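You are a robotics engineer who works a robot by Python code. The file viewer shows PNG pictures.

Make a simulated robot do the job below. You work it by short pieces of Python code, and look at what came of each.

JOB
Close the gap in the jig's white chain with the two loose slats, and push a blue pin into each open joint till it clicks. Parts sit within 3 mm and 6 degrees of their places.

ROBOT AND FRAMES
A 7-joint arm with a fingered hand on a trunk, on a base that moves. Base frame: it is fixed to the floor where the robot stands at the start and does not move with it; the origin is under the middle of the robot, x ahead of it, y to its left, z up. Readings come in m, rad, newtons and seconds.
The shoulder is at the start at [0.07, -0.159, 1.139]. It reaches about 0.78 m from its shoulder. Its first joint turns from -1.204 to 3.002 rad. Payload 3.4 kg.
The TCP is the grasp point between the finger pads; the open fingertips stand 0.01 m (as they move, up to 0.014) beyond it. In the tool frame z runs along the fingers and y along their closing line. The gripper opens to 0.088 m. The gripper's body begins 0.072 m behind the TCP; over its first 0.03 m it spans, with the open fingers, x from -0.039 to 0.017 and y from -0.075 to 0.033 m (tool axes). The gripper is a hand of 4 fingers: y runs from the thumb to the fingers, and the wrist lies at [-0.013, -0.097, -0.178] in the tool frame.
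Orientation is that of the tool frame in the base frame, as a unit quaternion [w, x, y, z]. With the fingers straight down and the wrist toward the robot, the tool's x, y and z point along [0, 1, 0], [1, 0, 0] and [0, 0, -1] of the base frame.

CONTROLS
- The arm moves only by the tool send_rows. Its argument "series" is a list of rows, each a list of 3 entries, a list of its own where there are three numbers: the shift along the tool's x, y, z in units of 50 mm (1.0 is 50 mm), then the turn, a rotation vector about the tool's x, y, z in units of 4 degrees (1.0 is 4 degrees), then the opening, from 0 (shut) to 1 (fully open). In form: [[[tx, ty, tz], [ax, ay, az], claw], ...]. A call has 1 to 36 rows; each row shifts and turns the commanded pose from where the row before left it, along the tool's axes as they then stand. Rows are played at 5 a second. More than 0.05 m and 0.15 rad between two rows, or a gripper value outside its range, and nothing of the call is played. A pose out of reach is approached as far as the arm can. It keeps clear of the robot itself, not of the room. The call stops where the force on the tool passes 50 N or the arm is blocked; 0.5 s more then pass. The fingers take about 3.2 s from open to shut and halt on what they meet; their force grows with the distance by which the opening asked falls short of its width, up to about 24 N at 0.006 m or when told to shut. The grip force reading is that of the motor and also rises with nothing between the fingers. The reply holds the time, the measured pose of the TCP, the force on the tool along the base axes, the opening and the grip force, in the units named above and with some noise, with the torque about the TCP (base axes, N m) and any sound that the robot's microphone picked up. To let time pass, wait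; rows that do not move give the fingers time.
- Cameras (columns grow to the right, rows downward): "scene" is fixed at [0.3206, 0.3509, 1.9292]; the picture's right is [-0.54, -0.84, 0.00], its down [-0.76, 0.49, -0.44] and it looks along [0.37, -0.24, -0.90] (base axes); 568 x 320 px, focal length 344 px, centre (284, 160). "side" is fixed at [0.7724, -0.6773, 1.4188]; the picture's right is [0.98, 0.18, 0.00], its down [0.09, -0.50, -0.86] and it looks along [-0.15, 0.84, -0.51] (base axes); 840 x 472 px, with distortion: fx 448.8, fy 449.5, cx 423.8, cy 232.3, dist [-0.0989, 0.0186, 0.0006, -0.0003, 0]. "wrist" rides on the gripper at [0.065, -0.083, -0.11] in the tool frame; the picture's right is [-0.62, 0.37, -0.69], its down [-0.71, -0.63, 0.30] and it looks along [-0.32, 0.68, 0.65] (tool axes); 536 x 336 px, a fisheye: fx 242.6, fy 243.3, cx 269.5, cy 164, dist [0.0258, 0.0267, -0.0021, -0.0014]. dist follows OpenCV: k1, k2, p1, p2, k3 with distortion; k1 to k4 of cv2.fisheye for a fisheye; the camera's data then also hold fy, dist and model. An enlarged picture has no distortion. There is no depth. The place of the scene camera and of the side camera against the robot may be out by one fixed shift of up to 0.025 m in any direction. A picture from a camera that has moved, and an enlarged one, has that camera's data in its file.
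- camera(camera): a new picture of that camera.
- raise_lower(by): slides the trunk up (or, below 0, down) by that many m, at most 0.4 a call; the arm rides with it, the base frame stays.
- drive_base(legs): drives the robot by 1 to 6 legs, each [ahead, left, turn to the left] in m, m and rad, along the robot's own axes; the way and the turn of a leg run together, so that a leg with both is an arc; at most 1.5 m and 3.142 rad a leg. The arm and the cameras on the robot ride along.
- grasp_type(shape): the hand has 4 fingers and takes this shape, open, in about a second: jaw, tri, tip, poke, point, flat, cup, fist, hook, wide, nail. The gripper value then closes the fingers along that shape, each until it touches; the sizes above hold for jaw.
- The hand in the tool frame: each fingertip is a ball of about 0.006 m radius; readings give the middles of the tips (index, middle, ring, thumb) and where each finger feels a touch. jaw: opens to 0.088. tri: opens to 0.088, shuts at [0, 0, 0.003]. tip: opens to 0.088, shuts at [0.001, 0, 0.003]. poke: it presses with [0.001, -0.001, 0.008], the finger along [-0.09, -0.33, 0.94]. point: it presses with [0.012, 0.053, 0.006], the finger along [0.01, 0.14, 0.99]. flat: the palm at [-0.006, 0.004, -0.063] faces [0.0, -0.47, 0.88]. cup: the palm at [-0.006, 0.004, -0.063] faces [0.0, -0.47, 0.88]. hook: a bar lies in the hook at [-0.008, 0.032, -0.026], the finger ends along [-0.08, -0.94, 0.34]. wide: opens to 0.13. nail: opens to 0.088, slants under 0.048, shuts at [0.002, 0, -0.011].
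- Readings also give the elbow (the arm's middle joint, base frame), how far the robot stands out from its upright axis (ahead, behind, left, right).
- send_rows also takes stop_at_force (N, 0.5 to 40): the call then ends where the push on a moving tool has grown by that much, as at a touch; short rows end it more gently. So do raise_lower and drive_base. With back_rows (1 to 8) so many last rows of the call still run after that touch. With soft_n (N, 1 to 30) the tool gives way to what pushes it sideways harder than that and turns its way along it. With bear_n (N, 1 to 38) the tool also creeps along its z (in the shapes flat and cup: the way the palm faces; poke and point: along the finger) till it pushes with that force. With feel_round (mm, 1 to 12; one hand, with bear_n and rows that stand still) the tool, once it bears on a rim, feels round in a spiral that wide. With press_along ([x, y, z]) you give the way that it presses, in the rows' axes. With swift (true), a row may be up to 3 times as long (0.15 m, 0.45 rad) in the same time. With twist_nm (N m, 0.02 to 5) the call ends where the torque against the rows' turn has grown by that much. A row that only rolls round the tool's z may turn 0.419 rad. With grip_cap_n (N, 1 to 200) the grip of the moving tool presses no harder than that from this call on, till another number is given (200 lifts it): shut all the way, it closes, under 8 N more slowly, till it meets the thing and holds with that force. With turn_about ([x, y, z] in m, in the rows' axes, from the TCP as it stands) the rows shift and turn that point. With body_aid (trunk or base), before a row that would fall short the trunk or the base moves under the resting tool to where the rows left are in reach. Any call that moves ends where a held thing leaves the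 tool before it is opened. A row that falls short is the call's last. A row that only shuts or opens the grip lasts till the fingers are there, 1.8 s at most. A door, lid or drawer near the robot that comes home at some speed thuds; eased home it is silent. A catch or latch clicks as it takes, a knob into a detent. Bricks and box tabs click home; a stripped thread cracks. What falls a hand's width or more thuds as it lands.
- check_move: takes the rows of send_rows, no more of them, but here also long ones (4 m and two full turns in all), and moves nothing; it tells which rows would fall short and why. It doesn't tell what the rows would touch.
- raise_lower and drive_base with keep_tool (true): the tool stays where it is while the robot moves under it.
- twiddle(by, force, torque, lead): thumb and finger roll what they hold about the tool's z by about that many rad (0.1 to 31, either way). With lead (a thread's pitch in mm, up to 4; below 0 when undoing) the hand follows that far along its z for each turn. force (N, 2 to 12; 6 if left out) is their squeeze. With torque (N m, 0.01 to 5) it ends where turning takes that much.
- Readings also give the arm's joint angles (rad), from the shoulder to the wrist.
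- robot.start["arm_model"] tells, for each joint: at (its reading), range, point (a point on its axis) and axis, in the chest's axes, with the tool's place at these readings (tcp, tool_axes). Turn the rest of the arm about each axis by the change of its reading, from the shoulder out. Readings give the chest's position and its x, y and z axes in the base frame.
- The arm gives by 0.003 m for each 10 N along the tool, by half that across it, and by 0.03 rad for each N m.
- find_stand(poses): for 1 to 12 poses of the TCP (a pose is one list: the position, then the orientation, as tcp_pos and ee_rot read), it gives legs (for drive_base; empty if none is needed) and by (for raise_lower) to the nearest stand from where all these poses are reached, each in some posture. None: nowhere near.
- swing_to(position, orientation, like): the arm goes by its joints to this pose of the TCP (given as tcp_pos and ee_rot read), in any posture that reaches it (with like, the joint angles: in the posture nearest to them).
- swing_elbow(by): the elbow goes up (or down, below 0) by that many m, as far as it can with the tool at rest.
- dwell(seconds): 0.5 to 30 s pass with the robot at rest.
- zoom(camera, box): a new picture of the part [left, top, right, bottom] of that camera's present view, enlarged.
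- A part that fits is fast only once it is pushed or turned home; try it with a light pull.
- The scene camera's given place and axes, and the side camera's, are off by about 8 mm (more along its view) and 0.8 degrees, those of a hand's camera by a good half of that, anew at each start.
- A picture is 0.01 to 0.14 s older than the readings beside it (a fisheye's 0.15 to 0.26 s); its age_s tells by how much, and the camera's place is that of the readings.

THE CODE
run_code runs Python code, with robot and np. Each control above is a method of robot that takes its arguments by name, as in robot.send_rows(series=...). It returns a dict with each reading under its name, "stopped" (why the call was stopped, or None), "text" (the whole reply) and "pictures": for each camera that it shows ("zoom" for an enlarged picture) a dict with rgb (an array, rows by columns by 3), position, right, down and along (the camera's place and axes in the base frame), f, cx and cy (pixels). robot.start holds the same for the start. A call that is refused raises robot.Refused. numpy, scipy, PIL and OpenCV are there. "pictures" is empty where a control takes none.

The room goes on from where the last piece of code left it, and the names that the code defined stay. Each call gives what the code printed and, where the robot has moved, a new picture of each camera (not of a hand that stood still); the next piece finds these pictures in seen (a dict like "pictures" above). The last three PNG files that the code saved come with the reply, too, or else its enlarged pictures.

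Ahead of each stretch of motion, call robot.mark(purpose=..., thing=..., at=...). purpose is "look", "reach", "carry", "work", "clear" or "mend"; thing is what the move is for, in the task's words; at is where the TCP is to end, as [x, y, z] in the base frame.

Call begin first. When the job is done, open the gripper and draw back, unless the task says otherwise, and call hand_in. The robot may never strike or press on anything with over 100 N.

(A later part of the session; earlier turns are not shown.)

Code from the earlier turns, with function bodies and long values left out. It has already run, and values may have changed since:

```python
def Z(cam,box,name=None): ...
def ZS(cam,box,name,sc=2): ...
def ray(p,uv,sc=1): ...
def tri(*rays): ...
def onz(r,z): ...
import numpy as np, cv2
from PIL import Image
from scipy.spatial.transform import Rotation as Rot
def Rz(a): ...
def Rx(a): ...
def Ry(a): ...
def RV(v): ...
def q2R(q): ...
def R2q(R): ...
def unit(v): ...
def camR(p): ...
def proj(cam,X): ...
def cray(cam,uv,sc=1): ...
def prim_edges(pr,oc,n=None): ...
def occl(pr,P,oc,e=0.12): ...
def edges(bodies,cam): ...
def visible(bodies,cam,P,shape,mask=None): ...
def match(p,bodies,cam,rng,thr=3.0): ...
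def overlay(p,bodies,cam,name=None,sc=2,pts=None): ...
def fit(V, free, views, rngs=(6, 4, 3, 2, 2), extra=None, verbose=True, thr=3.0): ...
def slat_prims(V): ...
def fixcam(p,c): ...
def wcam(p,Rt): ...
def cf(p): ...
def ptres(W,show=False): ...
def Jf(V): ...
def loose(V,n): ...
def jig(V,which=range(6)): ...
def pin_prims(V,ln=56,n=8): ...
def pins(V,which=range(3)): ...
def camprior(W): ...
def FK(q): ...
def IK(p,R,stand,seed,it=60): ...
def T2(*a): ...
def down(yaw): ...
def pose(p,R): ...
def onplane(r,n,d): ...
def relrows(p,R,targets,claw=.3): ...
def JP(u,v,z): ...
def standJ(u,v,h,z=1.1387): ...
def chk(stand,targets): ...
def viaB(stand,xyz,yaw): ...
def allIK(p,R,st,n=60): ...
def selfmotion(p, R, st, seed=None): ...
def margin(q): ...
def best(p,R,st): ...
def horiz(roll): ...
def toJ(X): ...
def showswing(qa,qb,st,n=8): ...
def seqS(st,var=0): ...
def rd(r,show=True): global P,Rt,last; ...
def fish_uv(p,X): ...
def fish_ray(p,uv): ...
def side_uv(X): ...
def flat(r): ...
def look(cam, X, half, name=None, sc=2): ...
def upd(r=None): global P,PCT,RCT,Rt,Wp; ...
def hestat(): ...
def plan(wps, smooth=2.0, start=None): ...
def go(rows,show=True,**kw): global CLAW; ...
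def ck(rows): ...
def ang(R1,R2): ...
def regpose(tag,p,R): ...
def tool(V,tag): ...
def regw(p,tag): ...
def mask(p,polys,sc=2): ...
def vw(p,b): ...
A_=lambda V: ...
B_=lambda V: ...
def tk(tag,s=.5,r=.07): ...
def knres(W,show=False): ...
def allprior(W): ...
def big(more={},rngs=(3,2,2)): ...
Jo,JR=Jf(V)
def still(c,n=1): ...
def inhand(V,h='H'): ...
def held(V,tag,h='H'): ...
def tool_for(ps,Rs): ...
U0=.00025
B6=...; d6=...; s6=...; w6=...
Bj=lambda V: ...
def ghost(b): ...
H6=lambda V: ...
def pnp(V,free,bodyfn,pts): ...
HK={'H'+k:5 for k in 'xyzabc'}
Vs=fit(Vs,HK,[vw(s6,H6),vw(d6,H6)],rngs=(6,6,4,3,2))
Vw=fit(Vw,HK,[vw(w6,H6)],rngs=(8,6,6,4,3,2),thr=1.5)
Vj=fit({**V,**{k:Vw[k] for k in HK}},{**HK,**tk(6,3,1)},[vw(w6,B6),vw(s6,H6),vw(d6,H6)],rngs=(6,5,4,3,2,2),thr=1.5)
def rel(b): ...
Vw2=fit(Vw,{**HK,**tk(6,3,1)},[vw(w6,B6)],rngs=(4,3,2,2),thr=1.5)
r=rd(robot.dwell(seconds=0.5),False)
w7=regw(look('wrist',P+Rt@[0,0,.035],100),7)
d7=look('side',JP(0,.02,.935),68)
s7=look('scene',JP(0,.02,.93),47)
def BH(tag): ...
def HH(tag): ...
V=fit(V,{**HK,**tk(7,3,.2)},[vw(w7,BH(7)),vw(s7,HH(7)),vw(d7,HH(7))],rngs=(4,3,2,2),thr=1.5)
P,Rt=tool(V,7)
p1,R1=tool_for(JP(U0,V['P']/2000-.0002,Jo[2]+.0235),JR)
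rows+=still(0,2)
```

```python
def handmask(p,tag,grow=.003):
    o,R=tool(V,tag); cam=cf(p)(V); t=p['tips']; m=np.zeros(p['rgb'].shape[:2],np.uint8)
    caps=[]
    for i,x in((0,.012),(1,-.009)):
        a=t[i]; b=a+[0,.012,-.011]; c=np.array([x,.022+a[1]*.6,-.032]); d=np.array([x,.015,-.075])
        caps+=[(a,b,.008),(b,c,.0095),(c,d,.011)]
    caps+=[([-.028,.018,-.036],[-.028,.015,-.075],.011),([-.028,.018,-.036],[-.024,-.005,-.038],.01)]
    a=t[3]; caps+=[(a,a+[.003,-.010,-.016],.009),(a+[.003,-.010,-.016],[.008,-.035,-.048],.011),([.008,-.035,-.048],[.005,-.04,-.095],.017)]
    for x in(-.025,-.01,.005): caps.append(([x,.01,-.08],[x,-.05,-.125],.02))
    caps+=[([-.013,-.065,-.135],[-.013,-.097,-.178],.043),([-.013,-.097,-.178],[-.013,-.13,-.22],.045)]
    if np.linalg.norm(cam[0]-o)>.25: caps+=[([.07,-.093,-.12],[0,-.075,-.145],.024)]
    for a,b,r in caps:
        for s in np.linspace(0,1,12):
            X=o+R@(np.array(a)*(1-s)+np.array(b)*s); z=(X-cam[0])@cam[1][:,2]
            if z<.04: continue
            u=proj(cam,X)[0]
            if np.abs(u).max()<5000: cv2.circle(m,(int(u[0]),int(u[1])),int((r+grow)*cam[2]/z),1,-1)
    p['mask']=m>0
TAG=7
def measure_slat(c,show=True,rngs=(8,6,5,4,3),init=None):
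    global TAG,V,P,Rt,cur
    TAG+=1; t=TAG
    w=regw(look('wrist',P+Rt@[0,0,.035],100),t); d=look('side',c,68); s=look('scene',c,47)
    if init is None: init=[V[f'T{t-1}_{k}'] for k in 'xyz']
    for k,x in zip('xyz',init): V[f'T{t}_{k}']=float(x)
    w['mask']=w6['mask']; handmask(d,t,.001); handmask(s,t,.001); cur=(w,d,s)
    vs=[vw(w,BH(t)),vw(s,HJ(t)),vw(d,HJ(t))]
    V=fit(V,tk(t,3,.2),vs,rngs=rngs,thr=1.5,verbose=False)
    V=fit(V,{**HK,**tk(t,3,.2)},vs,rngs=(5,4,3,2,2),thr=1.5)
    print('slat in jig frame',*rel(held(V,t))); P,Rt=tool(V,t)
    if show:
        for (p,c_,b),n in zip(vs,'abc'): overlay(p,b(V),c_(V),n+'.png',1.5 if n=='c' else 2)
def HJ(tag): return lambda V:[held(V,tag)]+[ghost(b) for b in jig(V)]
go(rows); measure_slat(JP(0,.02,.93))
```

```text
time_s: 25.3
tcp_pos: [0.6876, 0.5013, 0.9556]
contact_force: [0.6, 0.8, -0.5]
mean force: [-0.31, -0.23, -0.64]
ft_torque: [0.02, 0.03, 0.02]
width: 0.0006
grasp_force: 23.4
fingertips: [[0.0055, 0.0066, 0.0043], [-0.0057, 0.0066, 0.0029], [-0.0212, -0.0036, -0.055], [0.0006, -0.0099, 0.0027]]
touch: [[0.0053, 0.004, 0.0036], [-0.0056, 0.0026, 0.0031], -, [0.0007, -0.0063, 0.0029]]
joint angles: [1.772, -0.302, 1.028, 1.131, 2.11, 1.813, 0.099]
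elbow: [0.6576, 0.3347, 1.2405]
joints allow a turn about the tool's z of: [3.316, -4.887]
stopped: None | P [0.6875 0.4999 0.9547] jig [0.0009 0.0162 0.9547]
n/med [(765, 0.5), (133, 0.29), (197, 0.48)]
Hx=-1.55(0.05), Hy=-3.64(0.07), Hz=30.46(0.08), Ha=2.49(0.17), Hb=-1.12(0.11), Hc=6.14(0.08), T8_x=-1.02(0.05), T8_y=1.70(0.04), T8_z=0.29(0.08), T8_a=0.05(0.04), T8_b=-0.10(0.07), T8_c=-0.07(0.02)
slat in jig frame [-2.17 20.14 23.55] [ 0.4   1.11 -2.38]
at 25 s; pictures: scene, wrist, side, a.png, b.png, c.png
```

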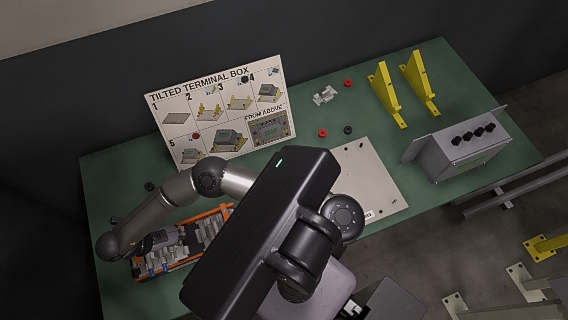

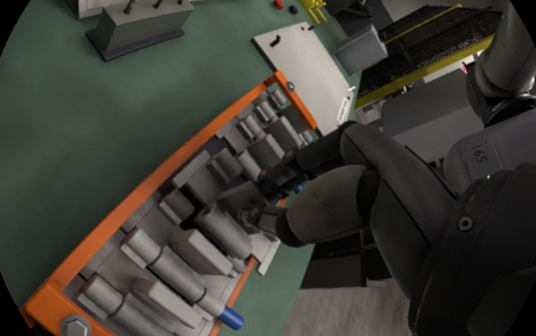

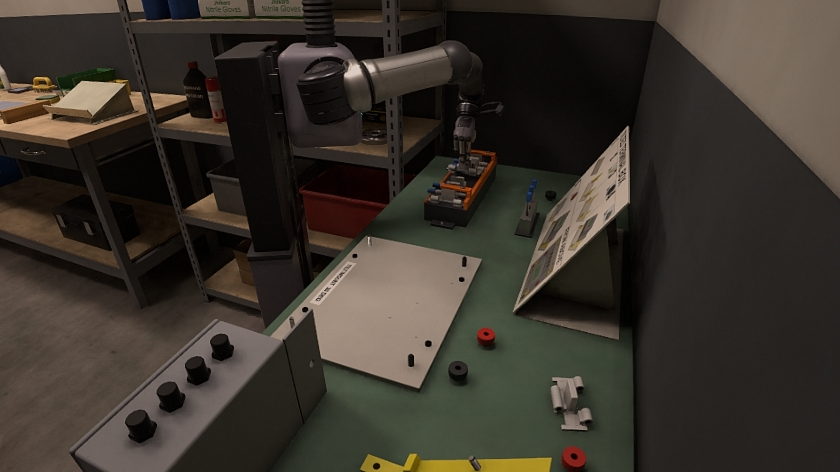

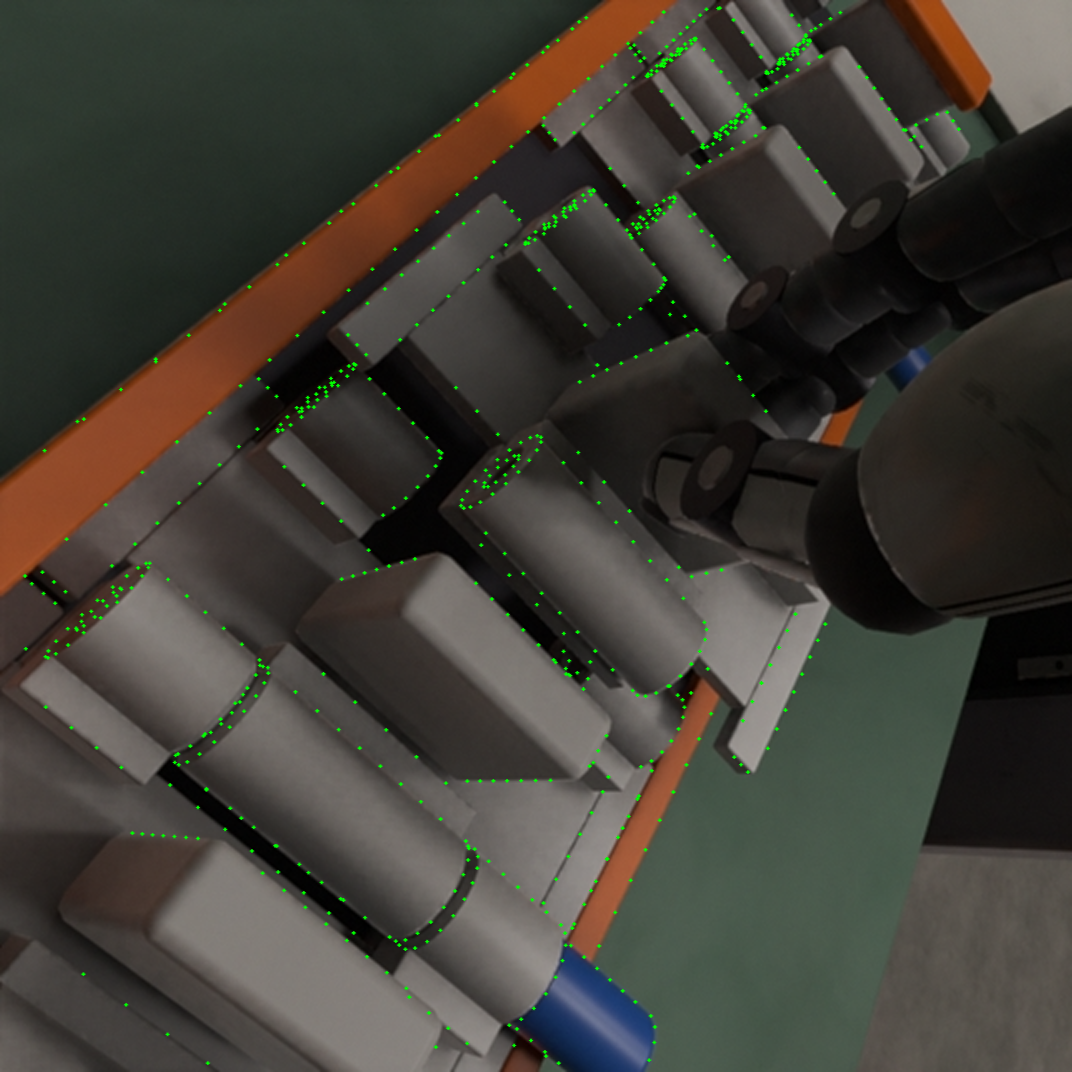

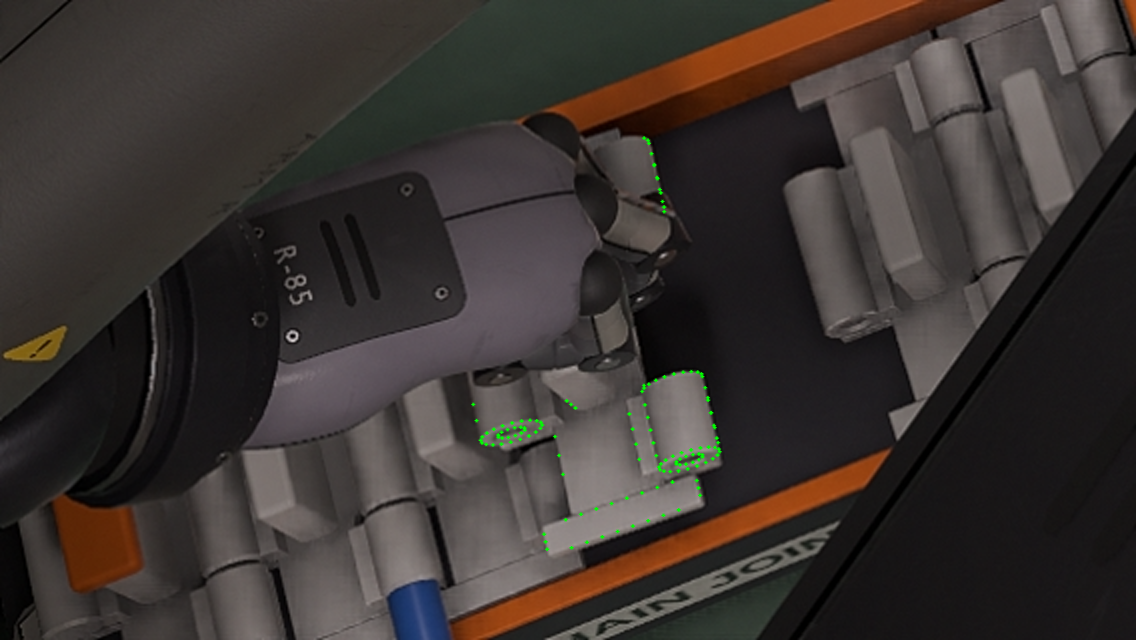

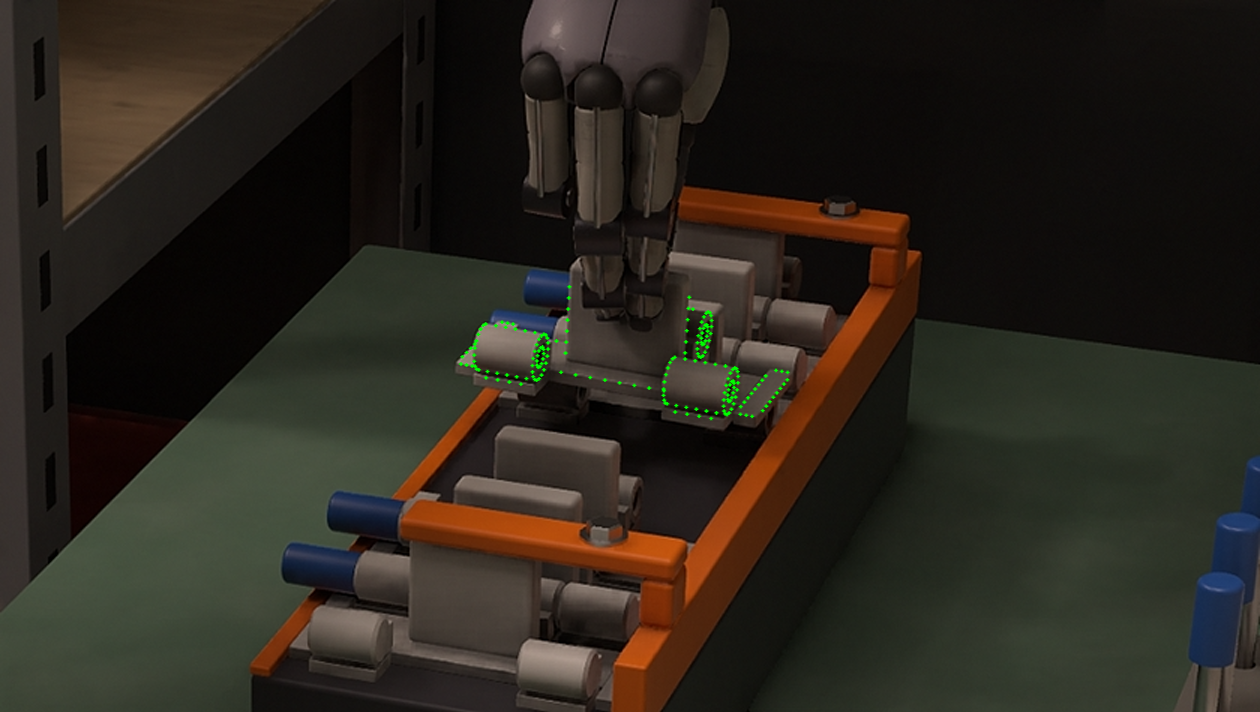

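```python
p1,R1=tool_for(JP(U0,V['P']/2000-.0004,Jo[2]+.0200),JR)
rows,out=plan([(p1,R1,0,.002,.02)]); rows+=still(0,2)
go(rows,stop_at_force=6); measure_slat(JP(0,.02,.93))
```

```text
time_s: 27.0
tcp_pos: [0.6896, 0.4984, 0.9522]
contact_force: [-0.1, -0.6, -0.9]
mean force: [-0.35, -0.13, -0.49]
ft_torque: [-0.06, -0.01, 0.02]
width: 0.0007
grasp_force: 24.2
fingertips: [[0.0076, 0.006, 0.0044], [-0.0066, 0.0081, 0.0036], [-0.0212, -0.0036, -0.055], [-0.0019, -0.0096, 0.0028]]
touch: [[0.008, 0.0025, 0.0034], [-0.0078, 0.0058, 0.0034], -, [-0.0006, -0.0058, 0.0023]]
joint angles: [1.775, -0.314, 1.014, 1.143, 2.084, 1.813, 0.084]
elbow: [0.6559, 0.3381, 1.2416]
joints allow a turn about the tool's z of: [3.316, -4.887]
stopped: None | P [0.6889 0.4987 0.9523] jig [0.0025 0.0153 0.9523]
n/med [(714, 0.51), (84, 0.86), (116, 0.7)]
Hx=-1.54(0.07), Hy=-2.83(0.12), Hz=31.29(0.11), Ha=1.05(0.29), Hb=-0.15(0.15), Hc=5.18(0.12), T9_x=-0.55(0.06), T9_y=0.85(0.04), T9_z=-0.16(0.09), T9_a=-0.11(0.04), T9_b=0.05(0.08), T9_c=-0.04(0.02)
slat in jig frame [ 0.66 17.05 19.9 ] [-1.89 -1.11  1.08]
at 27 s; pictures: scene, wrist, side, a.png, b.png, c.png
```

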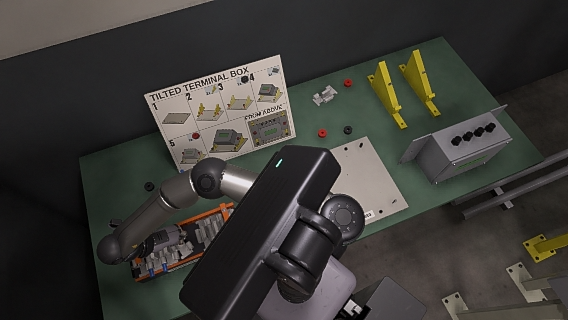

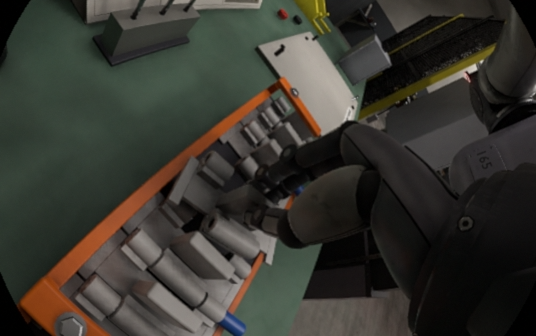

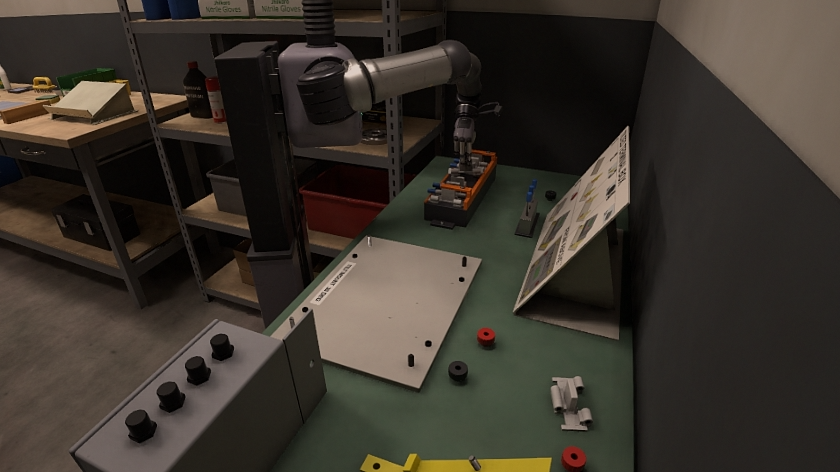

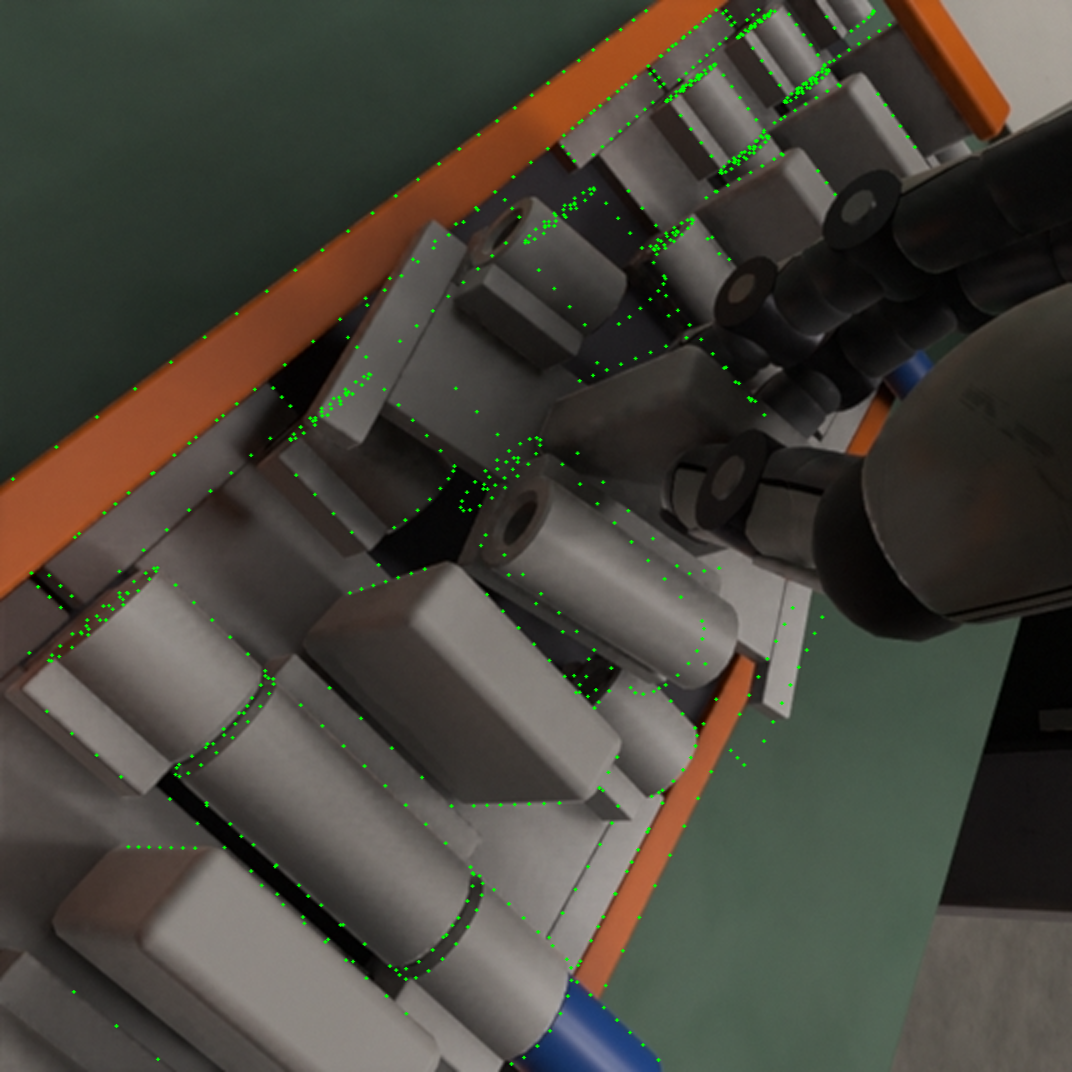

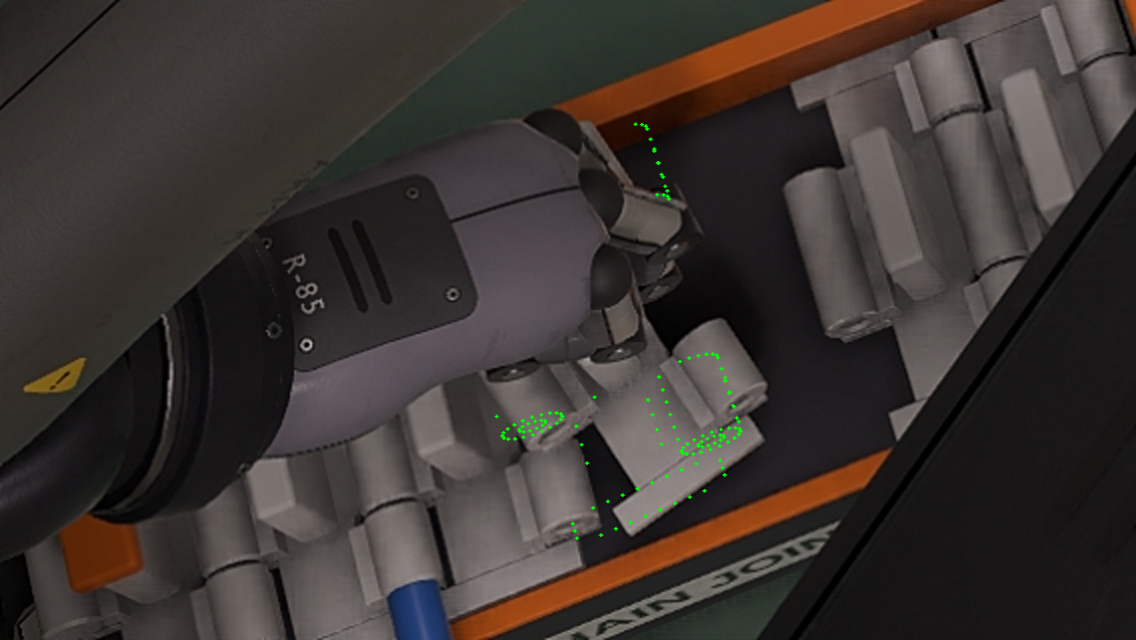

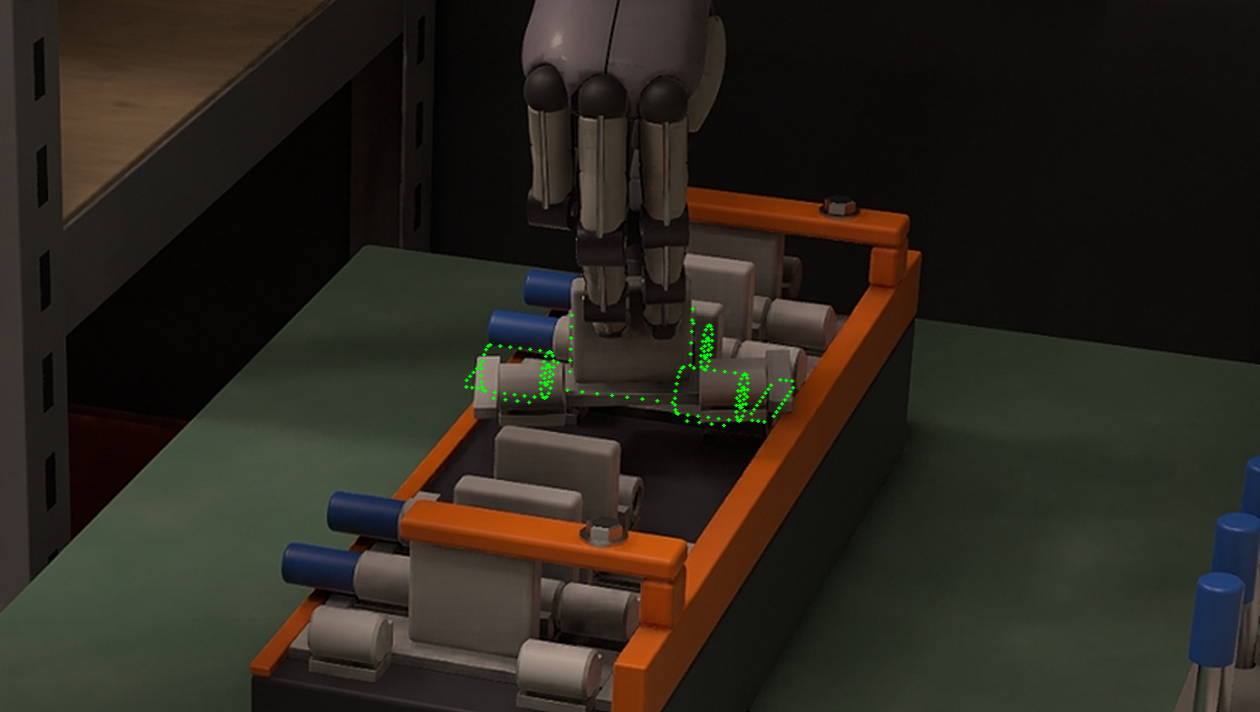

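```python
w,d,s=cur; t=TAG
V=pnp(V,{k:30 for k in HK},lambda V:held(V,t),[(w,(48,18.2,4),(316,417),2),(w,(48,-18.2,4),(434,220),2),(w,(-48,18.2,4),(789,717),2),(s,(-48,18.2,4),(629,531),2),(s,(-48,-18.2,4),(763,438),2)])
vs=[vw(w,BH(t)),vw(s,HJ(t)),vw(d,HJ(t))]
V=fit(V,{**HK,**tk(t,3,.2)},vs,rngs=(6,5,4,3,2,2),thr=1.5); print(*rel(held(V,t))); P,Rt=tool(V,t)
o,R,_=held(V,t)
for x in[(48,18.2,0),(48,-18.2,0),(-48,18.2,0),(-48,-18.2,0),(19,25,0),(-19,25,0)]: print(x,(JR.T@(o+R@np.array(x)/1000-Jo)*1000).round(1))
overlay(w,BH(t)(V),cf(w)(V),'a.png'); _=look('wrist',P+Rt@[0,0,.0],45,'b.png');
Image.fromarray(cv2.resize((255*(_['rgb']/255.)**.55).astype(np.uint8),None,fx=2,fy=2)).save('b.png')
```

```text
n/med []
Hx=-0.94(0.24), Hy=-4.34(0.37), Hz=30.11(0.50), Ha=5.36(1.10), Hb=2.28(0.62), Hc=-9.96(0.30)
[ 0.  -0.1 -0.6 -0.8  0.3  0.2  0.4  1.6 -0.  -0.3]
n/med [(793, 0.49), (106, 0.52), (229, 0.53)]
Hx=-0.77(0.05), Hy=-4.44(0.08), Hz=30.08(0.09), Ha=5.96(0.19), Hb=2.31(0.10), Hc=-9.84(0.08), T9_x=-0.53(0.05), T9_y=0.86(0.04), T9_z=-0.07(0.08), T9_a=-0.08(0.04), T9_b=0.05(0.07), T9_c=-0.04(0.02)
[ 1.25 18.83 21.12] [ 3.04 -2.92 16.19]
(48, 18.2, 0) [42.2 49.6 24.7]
(48, -18.2, 0) [52.4 14.7 23.1]
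(-48, 18.2, 0) [-49.9  23.   19.2]
(-48, -18.2, 0) [-39.7 -11.9  17.5]
(19, 25, 0) [12.5 48.1 23.3]
(-19, 25, 0) [-24.   37.5  21.2]
at 27 s; pictures: a.png, b.png
```

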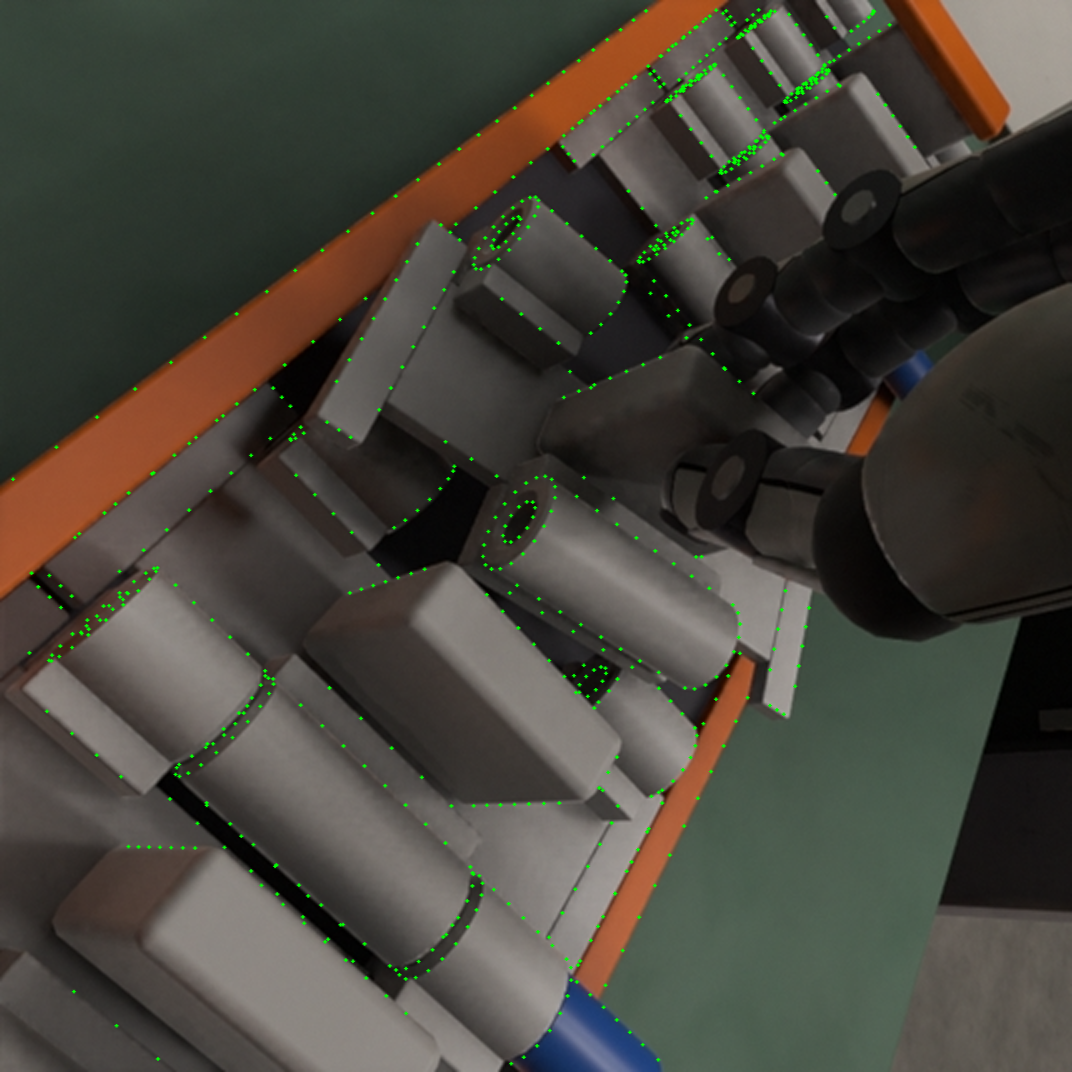

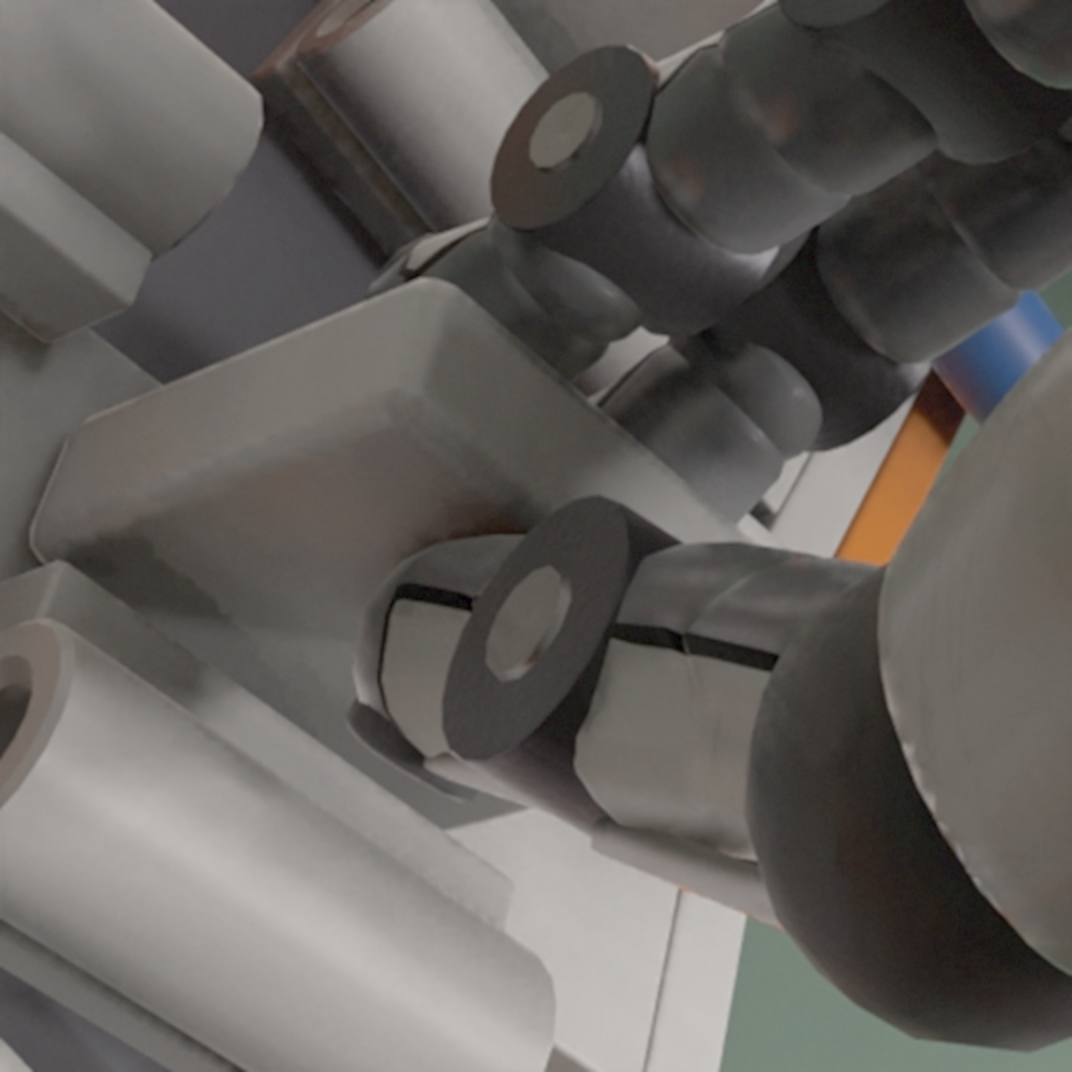

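```python
go(still(0,5),grip_cap_n=9)
w=look('wrist',P+Rt@[0,0,.035],100,'a.png'); s=look('scene',JP(0,.02,.93),47,'b.png')
```

```text
time_s: 28.2
tcp_pos: [0.6896, 0.4985, 0.9523]
contact_force: [0.8, -0.4, -0.2]
mean force: [0.04, -0.03, -0.72]
ft_torque: [0.04, 0.01, 0.01]
width: 0.0025
grasp_force: 9.3
fingertips: [[0.007, 0.0071, 0.0048], [-0.0085, 0.0075, 0.0038], [-0.0212, -0.0036, -0.055], [0.0005, -0.0113, 0.0027]]
touch: [[0.0075, 0.0025, 0.0038], [-0.0081, 0.0031, 0.0046], -, [0.0005, -0.0077, 0.0031]]
joint angles: [1.775, -0.314, 1.014, 1.143, 2.084, 1.813, 0.084]
elbow: [0.6559, 0.3381, 1.2416]
joints allow a turn about the tool's z of: [3.316, -4.887]
stopped: None | P [0.6889 0.4987 0.9523] jig [0.0024 0.0153 0.9523]
at 28 s; pictures: scene, wrist, side, a.png, b.png
```

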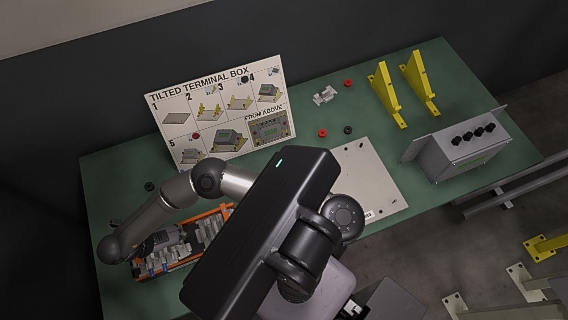

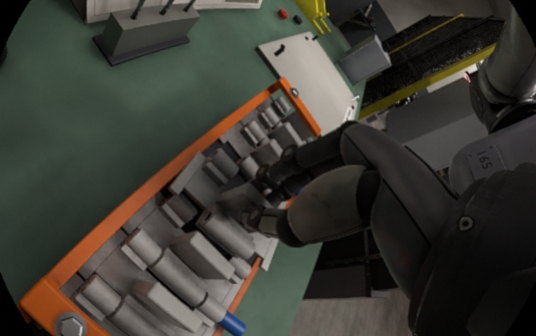

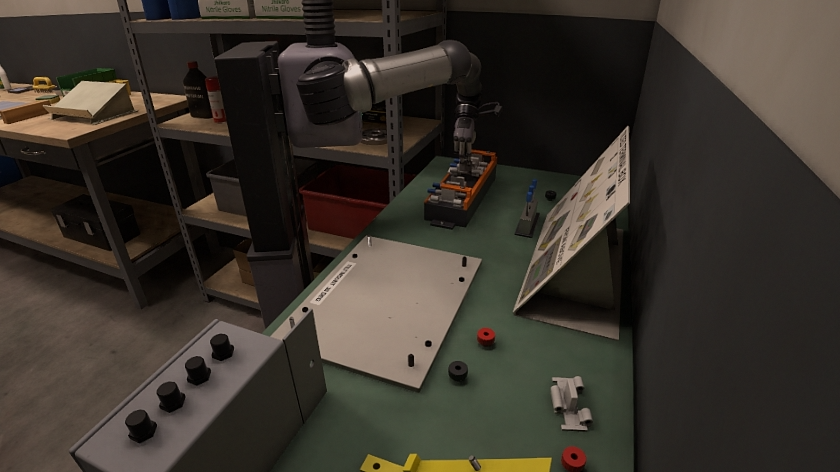

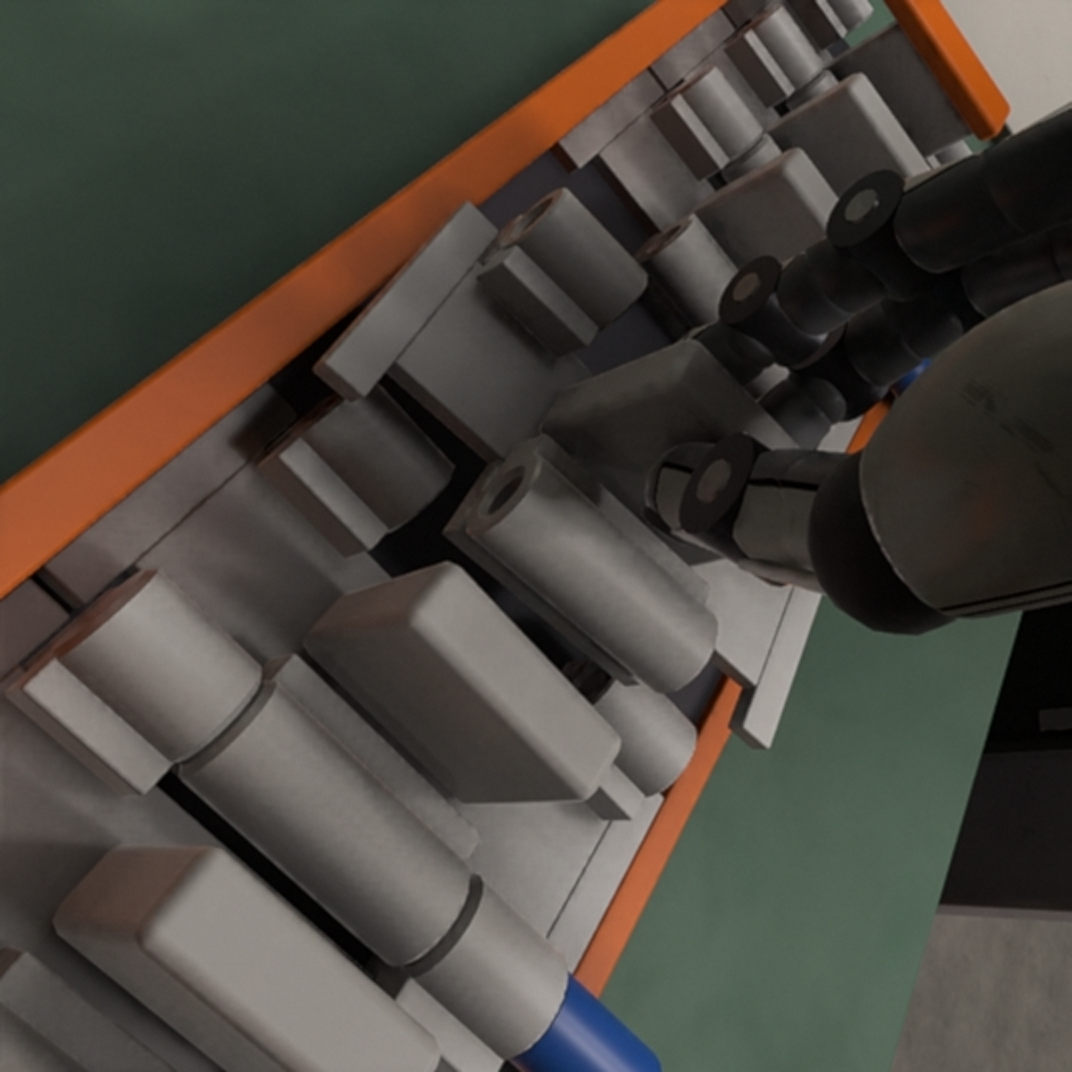

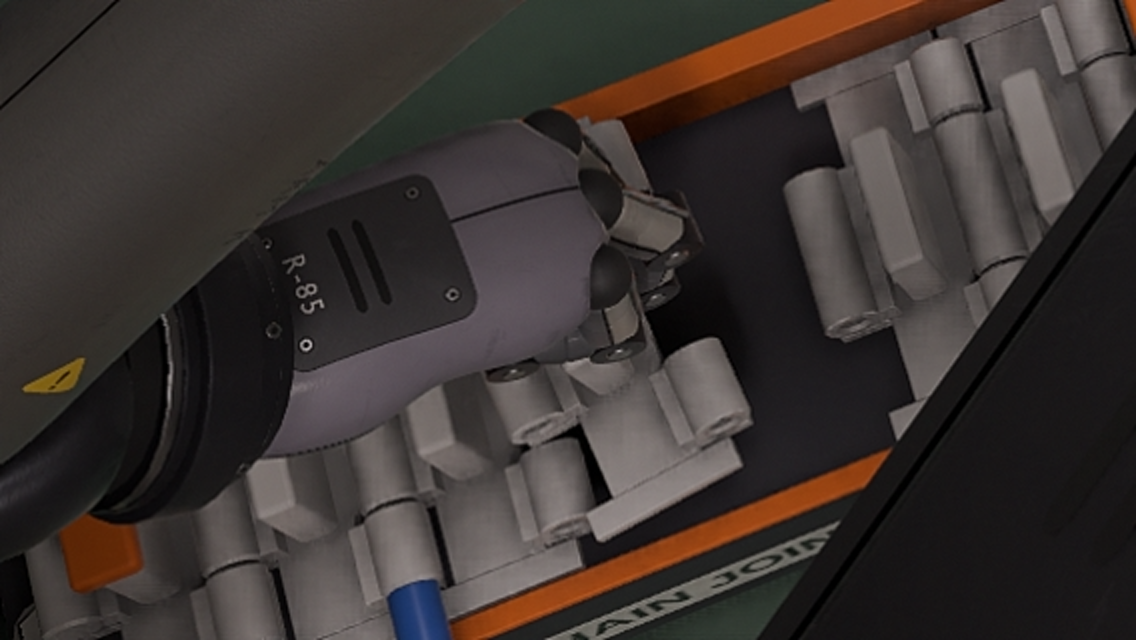

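```python
regw(w,t)
V=pnp(V,{k:30 for k in HK},lambda V:held(V,t),[(w,(48,18.2,4),(324,361),2),(w,(48,-18.2,4),(468,201),2),(w,(-48,18.2,4),(769,748),2),(s,(-48,18.2,4),(597,539),2),(s,(-48,-18.2,4),(742,465),2)])
measure_slat(JP(0,.02,.93),rngs=(3,),show=False)
def corners():
    o,R,_=held(V,TAG)
    print([tuple((JR.T@(o+R@np.array(x)/1000-Jo)*1000).round(1).tolist()) for x in[(48,18.2,0),(48,-18.2,0),(-48,18.2,0),(-48,-18.2,0)]])
corners()
```

```text
n/med []
Hx=-1.21(0.29), Hy=-3.20(0.49), Hz=31.29(0.61), Ha=3.12(1.27), Hb=-0.18(0.94), Hc=-0.70(0.43)
[-0.1 -0.5 -0.2 -0.1  0.2  0.7  0.6  0.8  0.  -0.6]
n/med [(812, 0.49), (108, 0.47), (196, 0.49)]
Hx=-0.94(0.05), Hy=-3.66(0.08), Hz=30.46(0.08), Ha=2.79(0.18), Hb=0.59(0.10), Hc=-1.22(0.07), T10_x=-0.42(0.05), T10_y=0.89(0.04), T10_z=0.03(0.08), T10_a=-0.07(0.04), T10_b=0.09(0.07), T10_c=-0.05(0.02)
slat in jig frame [ 1.21 18.1  20.87] [-0.13 -1.54  7.47]
[(46.4, 42.4, 22.1), (51.2, 6.3, 22.2), (-48.7, 29.9, 19.5), (-44.0, -6.2, 19.7)]
at 28 s; pictures: 231_zoom.png, 232_zoom.png, 233_zoom.png
```

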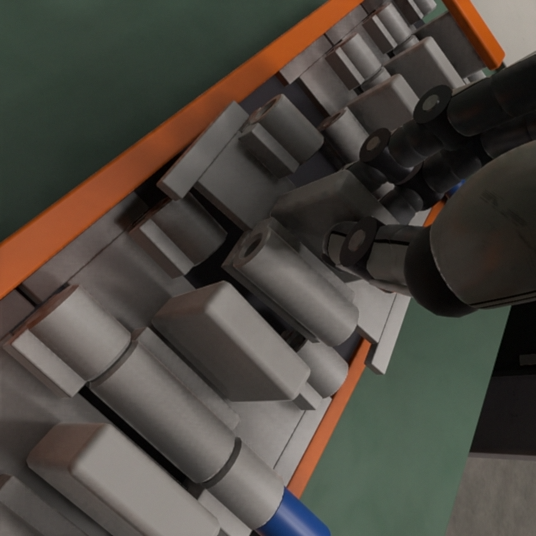

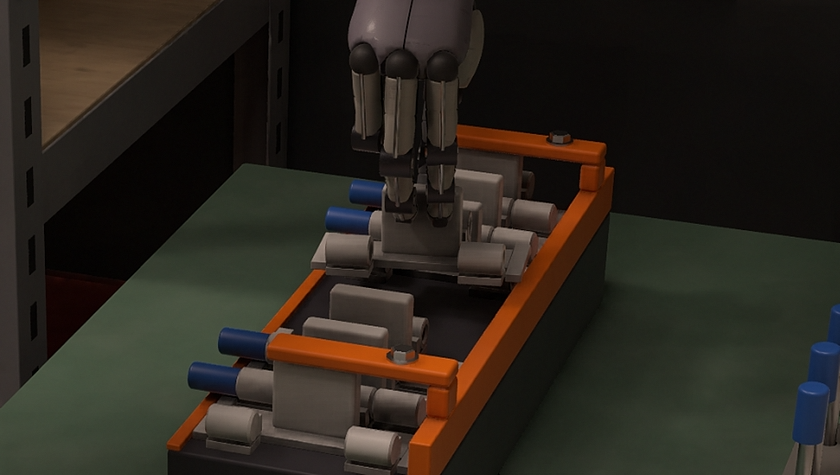

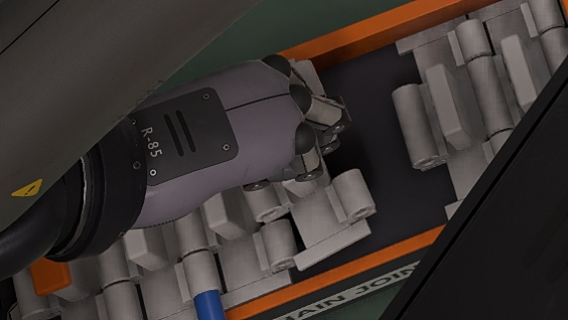

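```python
p1,R1=tool_for(JP(0.0,V['P']/2000-.0006,Jo[2]+.022),JR)
rows,out=plan([(p1,R1,0,.002,.04)]); rows+=still(0,2)
go(rows); measure_slat(JP(0,.02,.93)); corners()
```

```text
time_s: 29.9
tcp_pos: [0.6904, 0.4974, 0.9531]
contact_force: [-0.8, 0.3, -0.6]
mean force: [-0.03, -0.61, -0.4]
ft_torque: [0.04, -0.02, 0.01]
width: 0.0027
grasp_force: 9.5
fingertips: [[0.007, 0.0071, 0.0048], [-0.0085, 0.0075, 0.0038], [-0.0212, -0.0036, -0.055], [0.0005, -0.0113, 0.0027]]
touch: [[0.0075, 0.0029, 0.0042], [-0.0098, 0.004, 0.0042], -, [0.0004, -0.0071, 0.0029]]
joint angles: [1.754, -0.293, 1.025, 1.096, 2.14, 1.824, 0.145]
elbow: [0.6579, 0.3298, 1.2381]
joints allow a turn about the tool's z of: [3.316, -4.887]
stopped: None | P [0.6893 0.497  0.9531] jig [0.0032 0.0137 0.9531]
n/med [(735, 0.47), (116, 0.51), (199, 0.5)]
Hx=-0.69(0.05), Hy=-3.58(0.07), Hz=30.57(0.08), Ha=2.67(0.18), Hb=1.36(0.10), Hc=-2.02(0.08), T11_x=-0.38(0.05), T11_y=2.71(0.04), T11_z=0.12(0.08), T11_a=0.04(0.04), T11_b=0.11(0.07), T11_c=0.06(0.03)
slat in jig frame [ 1.48 18.62 21.69] [ 0.33 -0.97  1.19]
[(49.1, 37.8, 22.6), (49.8, 1.4, 22.4), (-46.9, 35.8, 21.0), (-46.1, -0.6, 20.8)]
at 30 s; pictures: scene, wrist, side, a.png, b.png, c.png
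```

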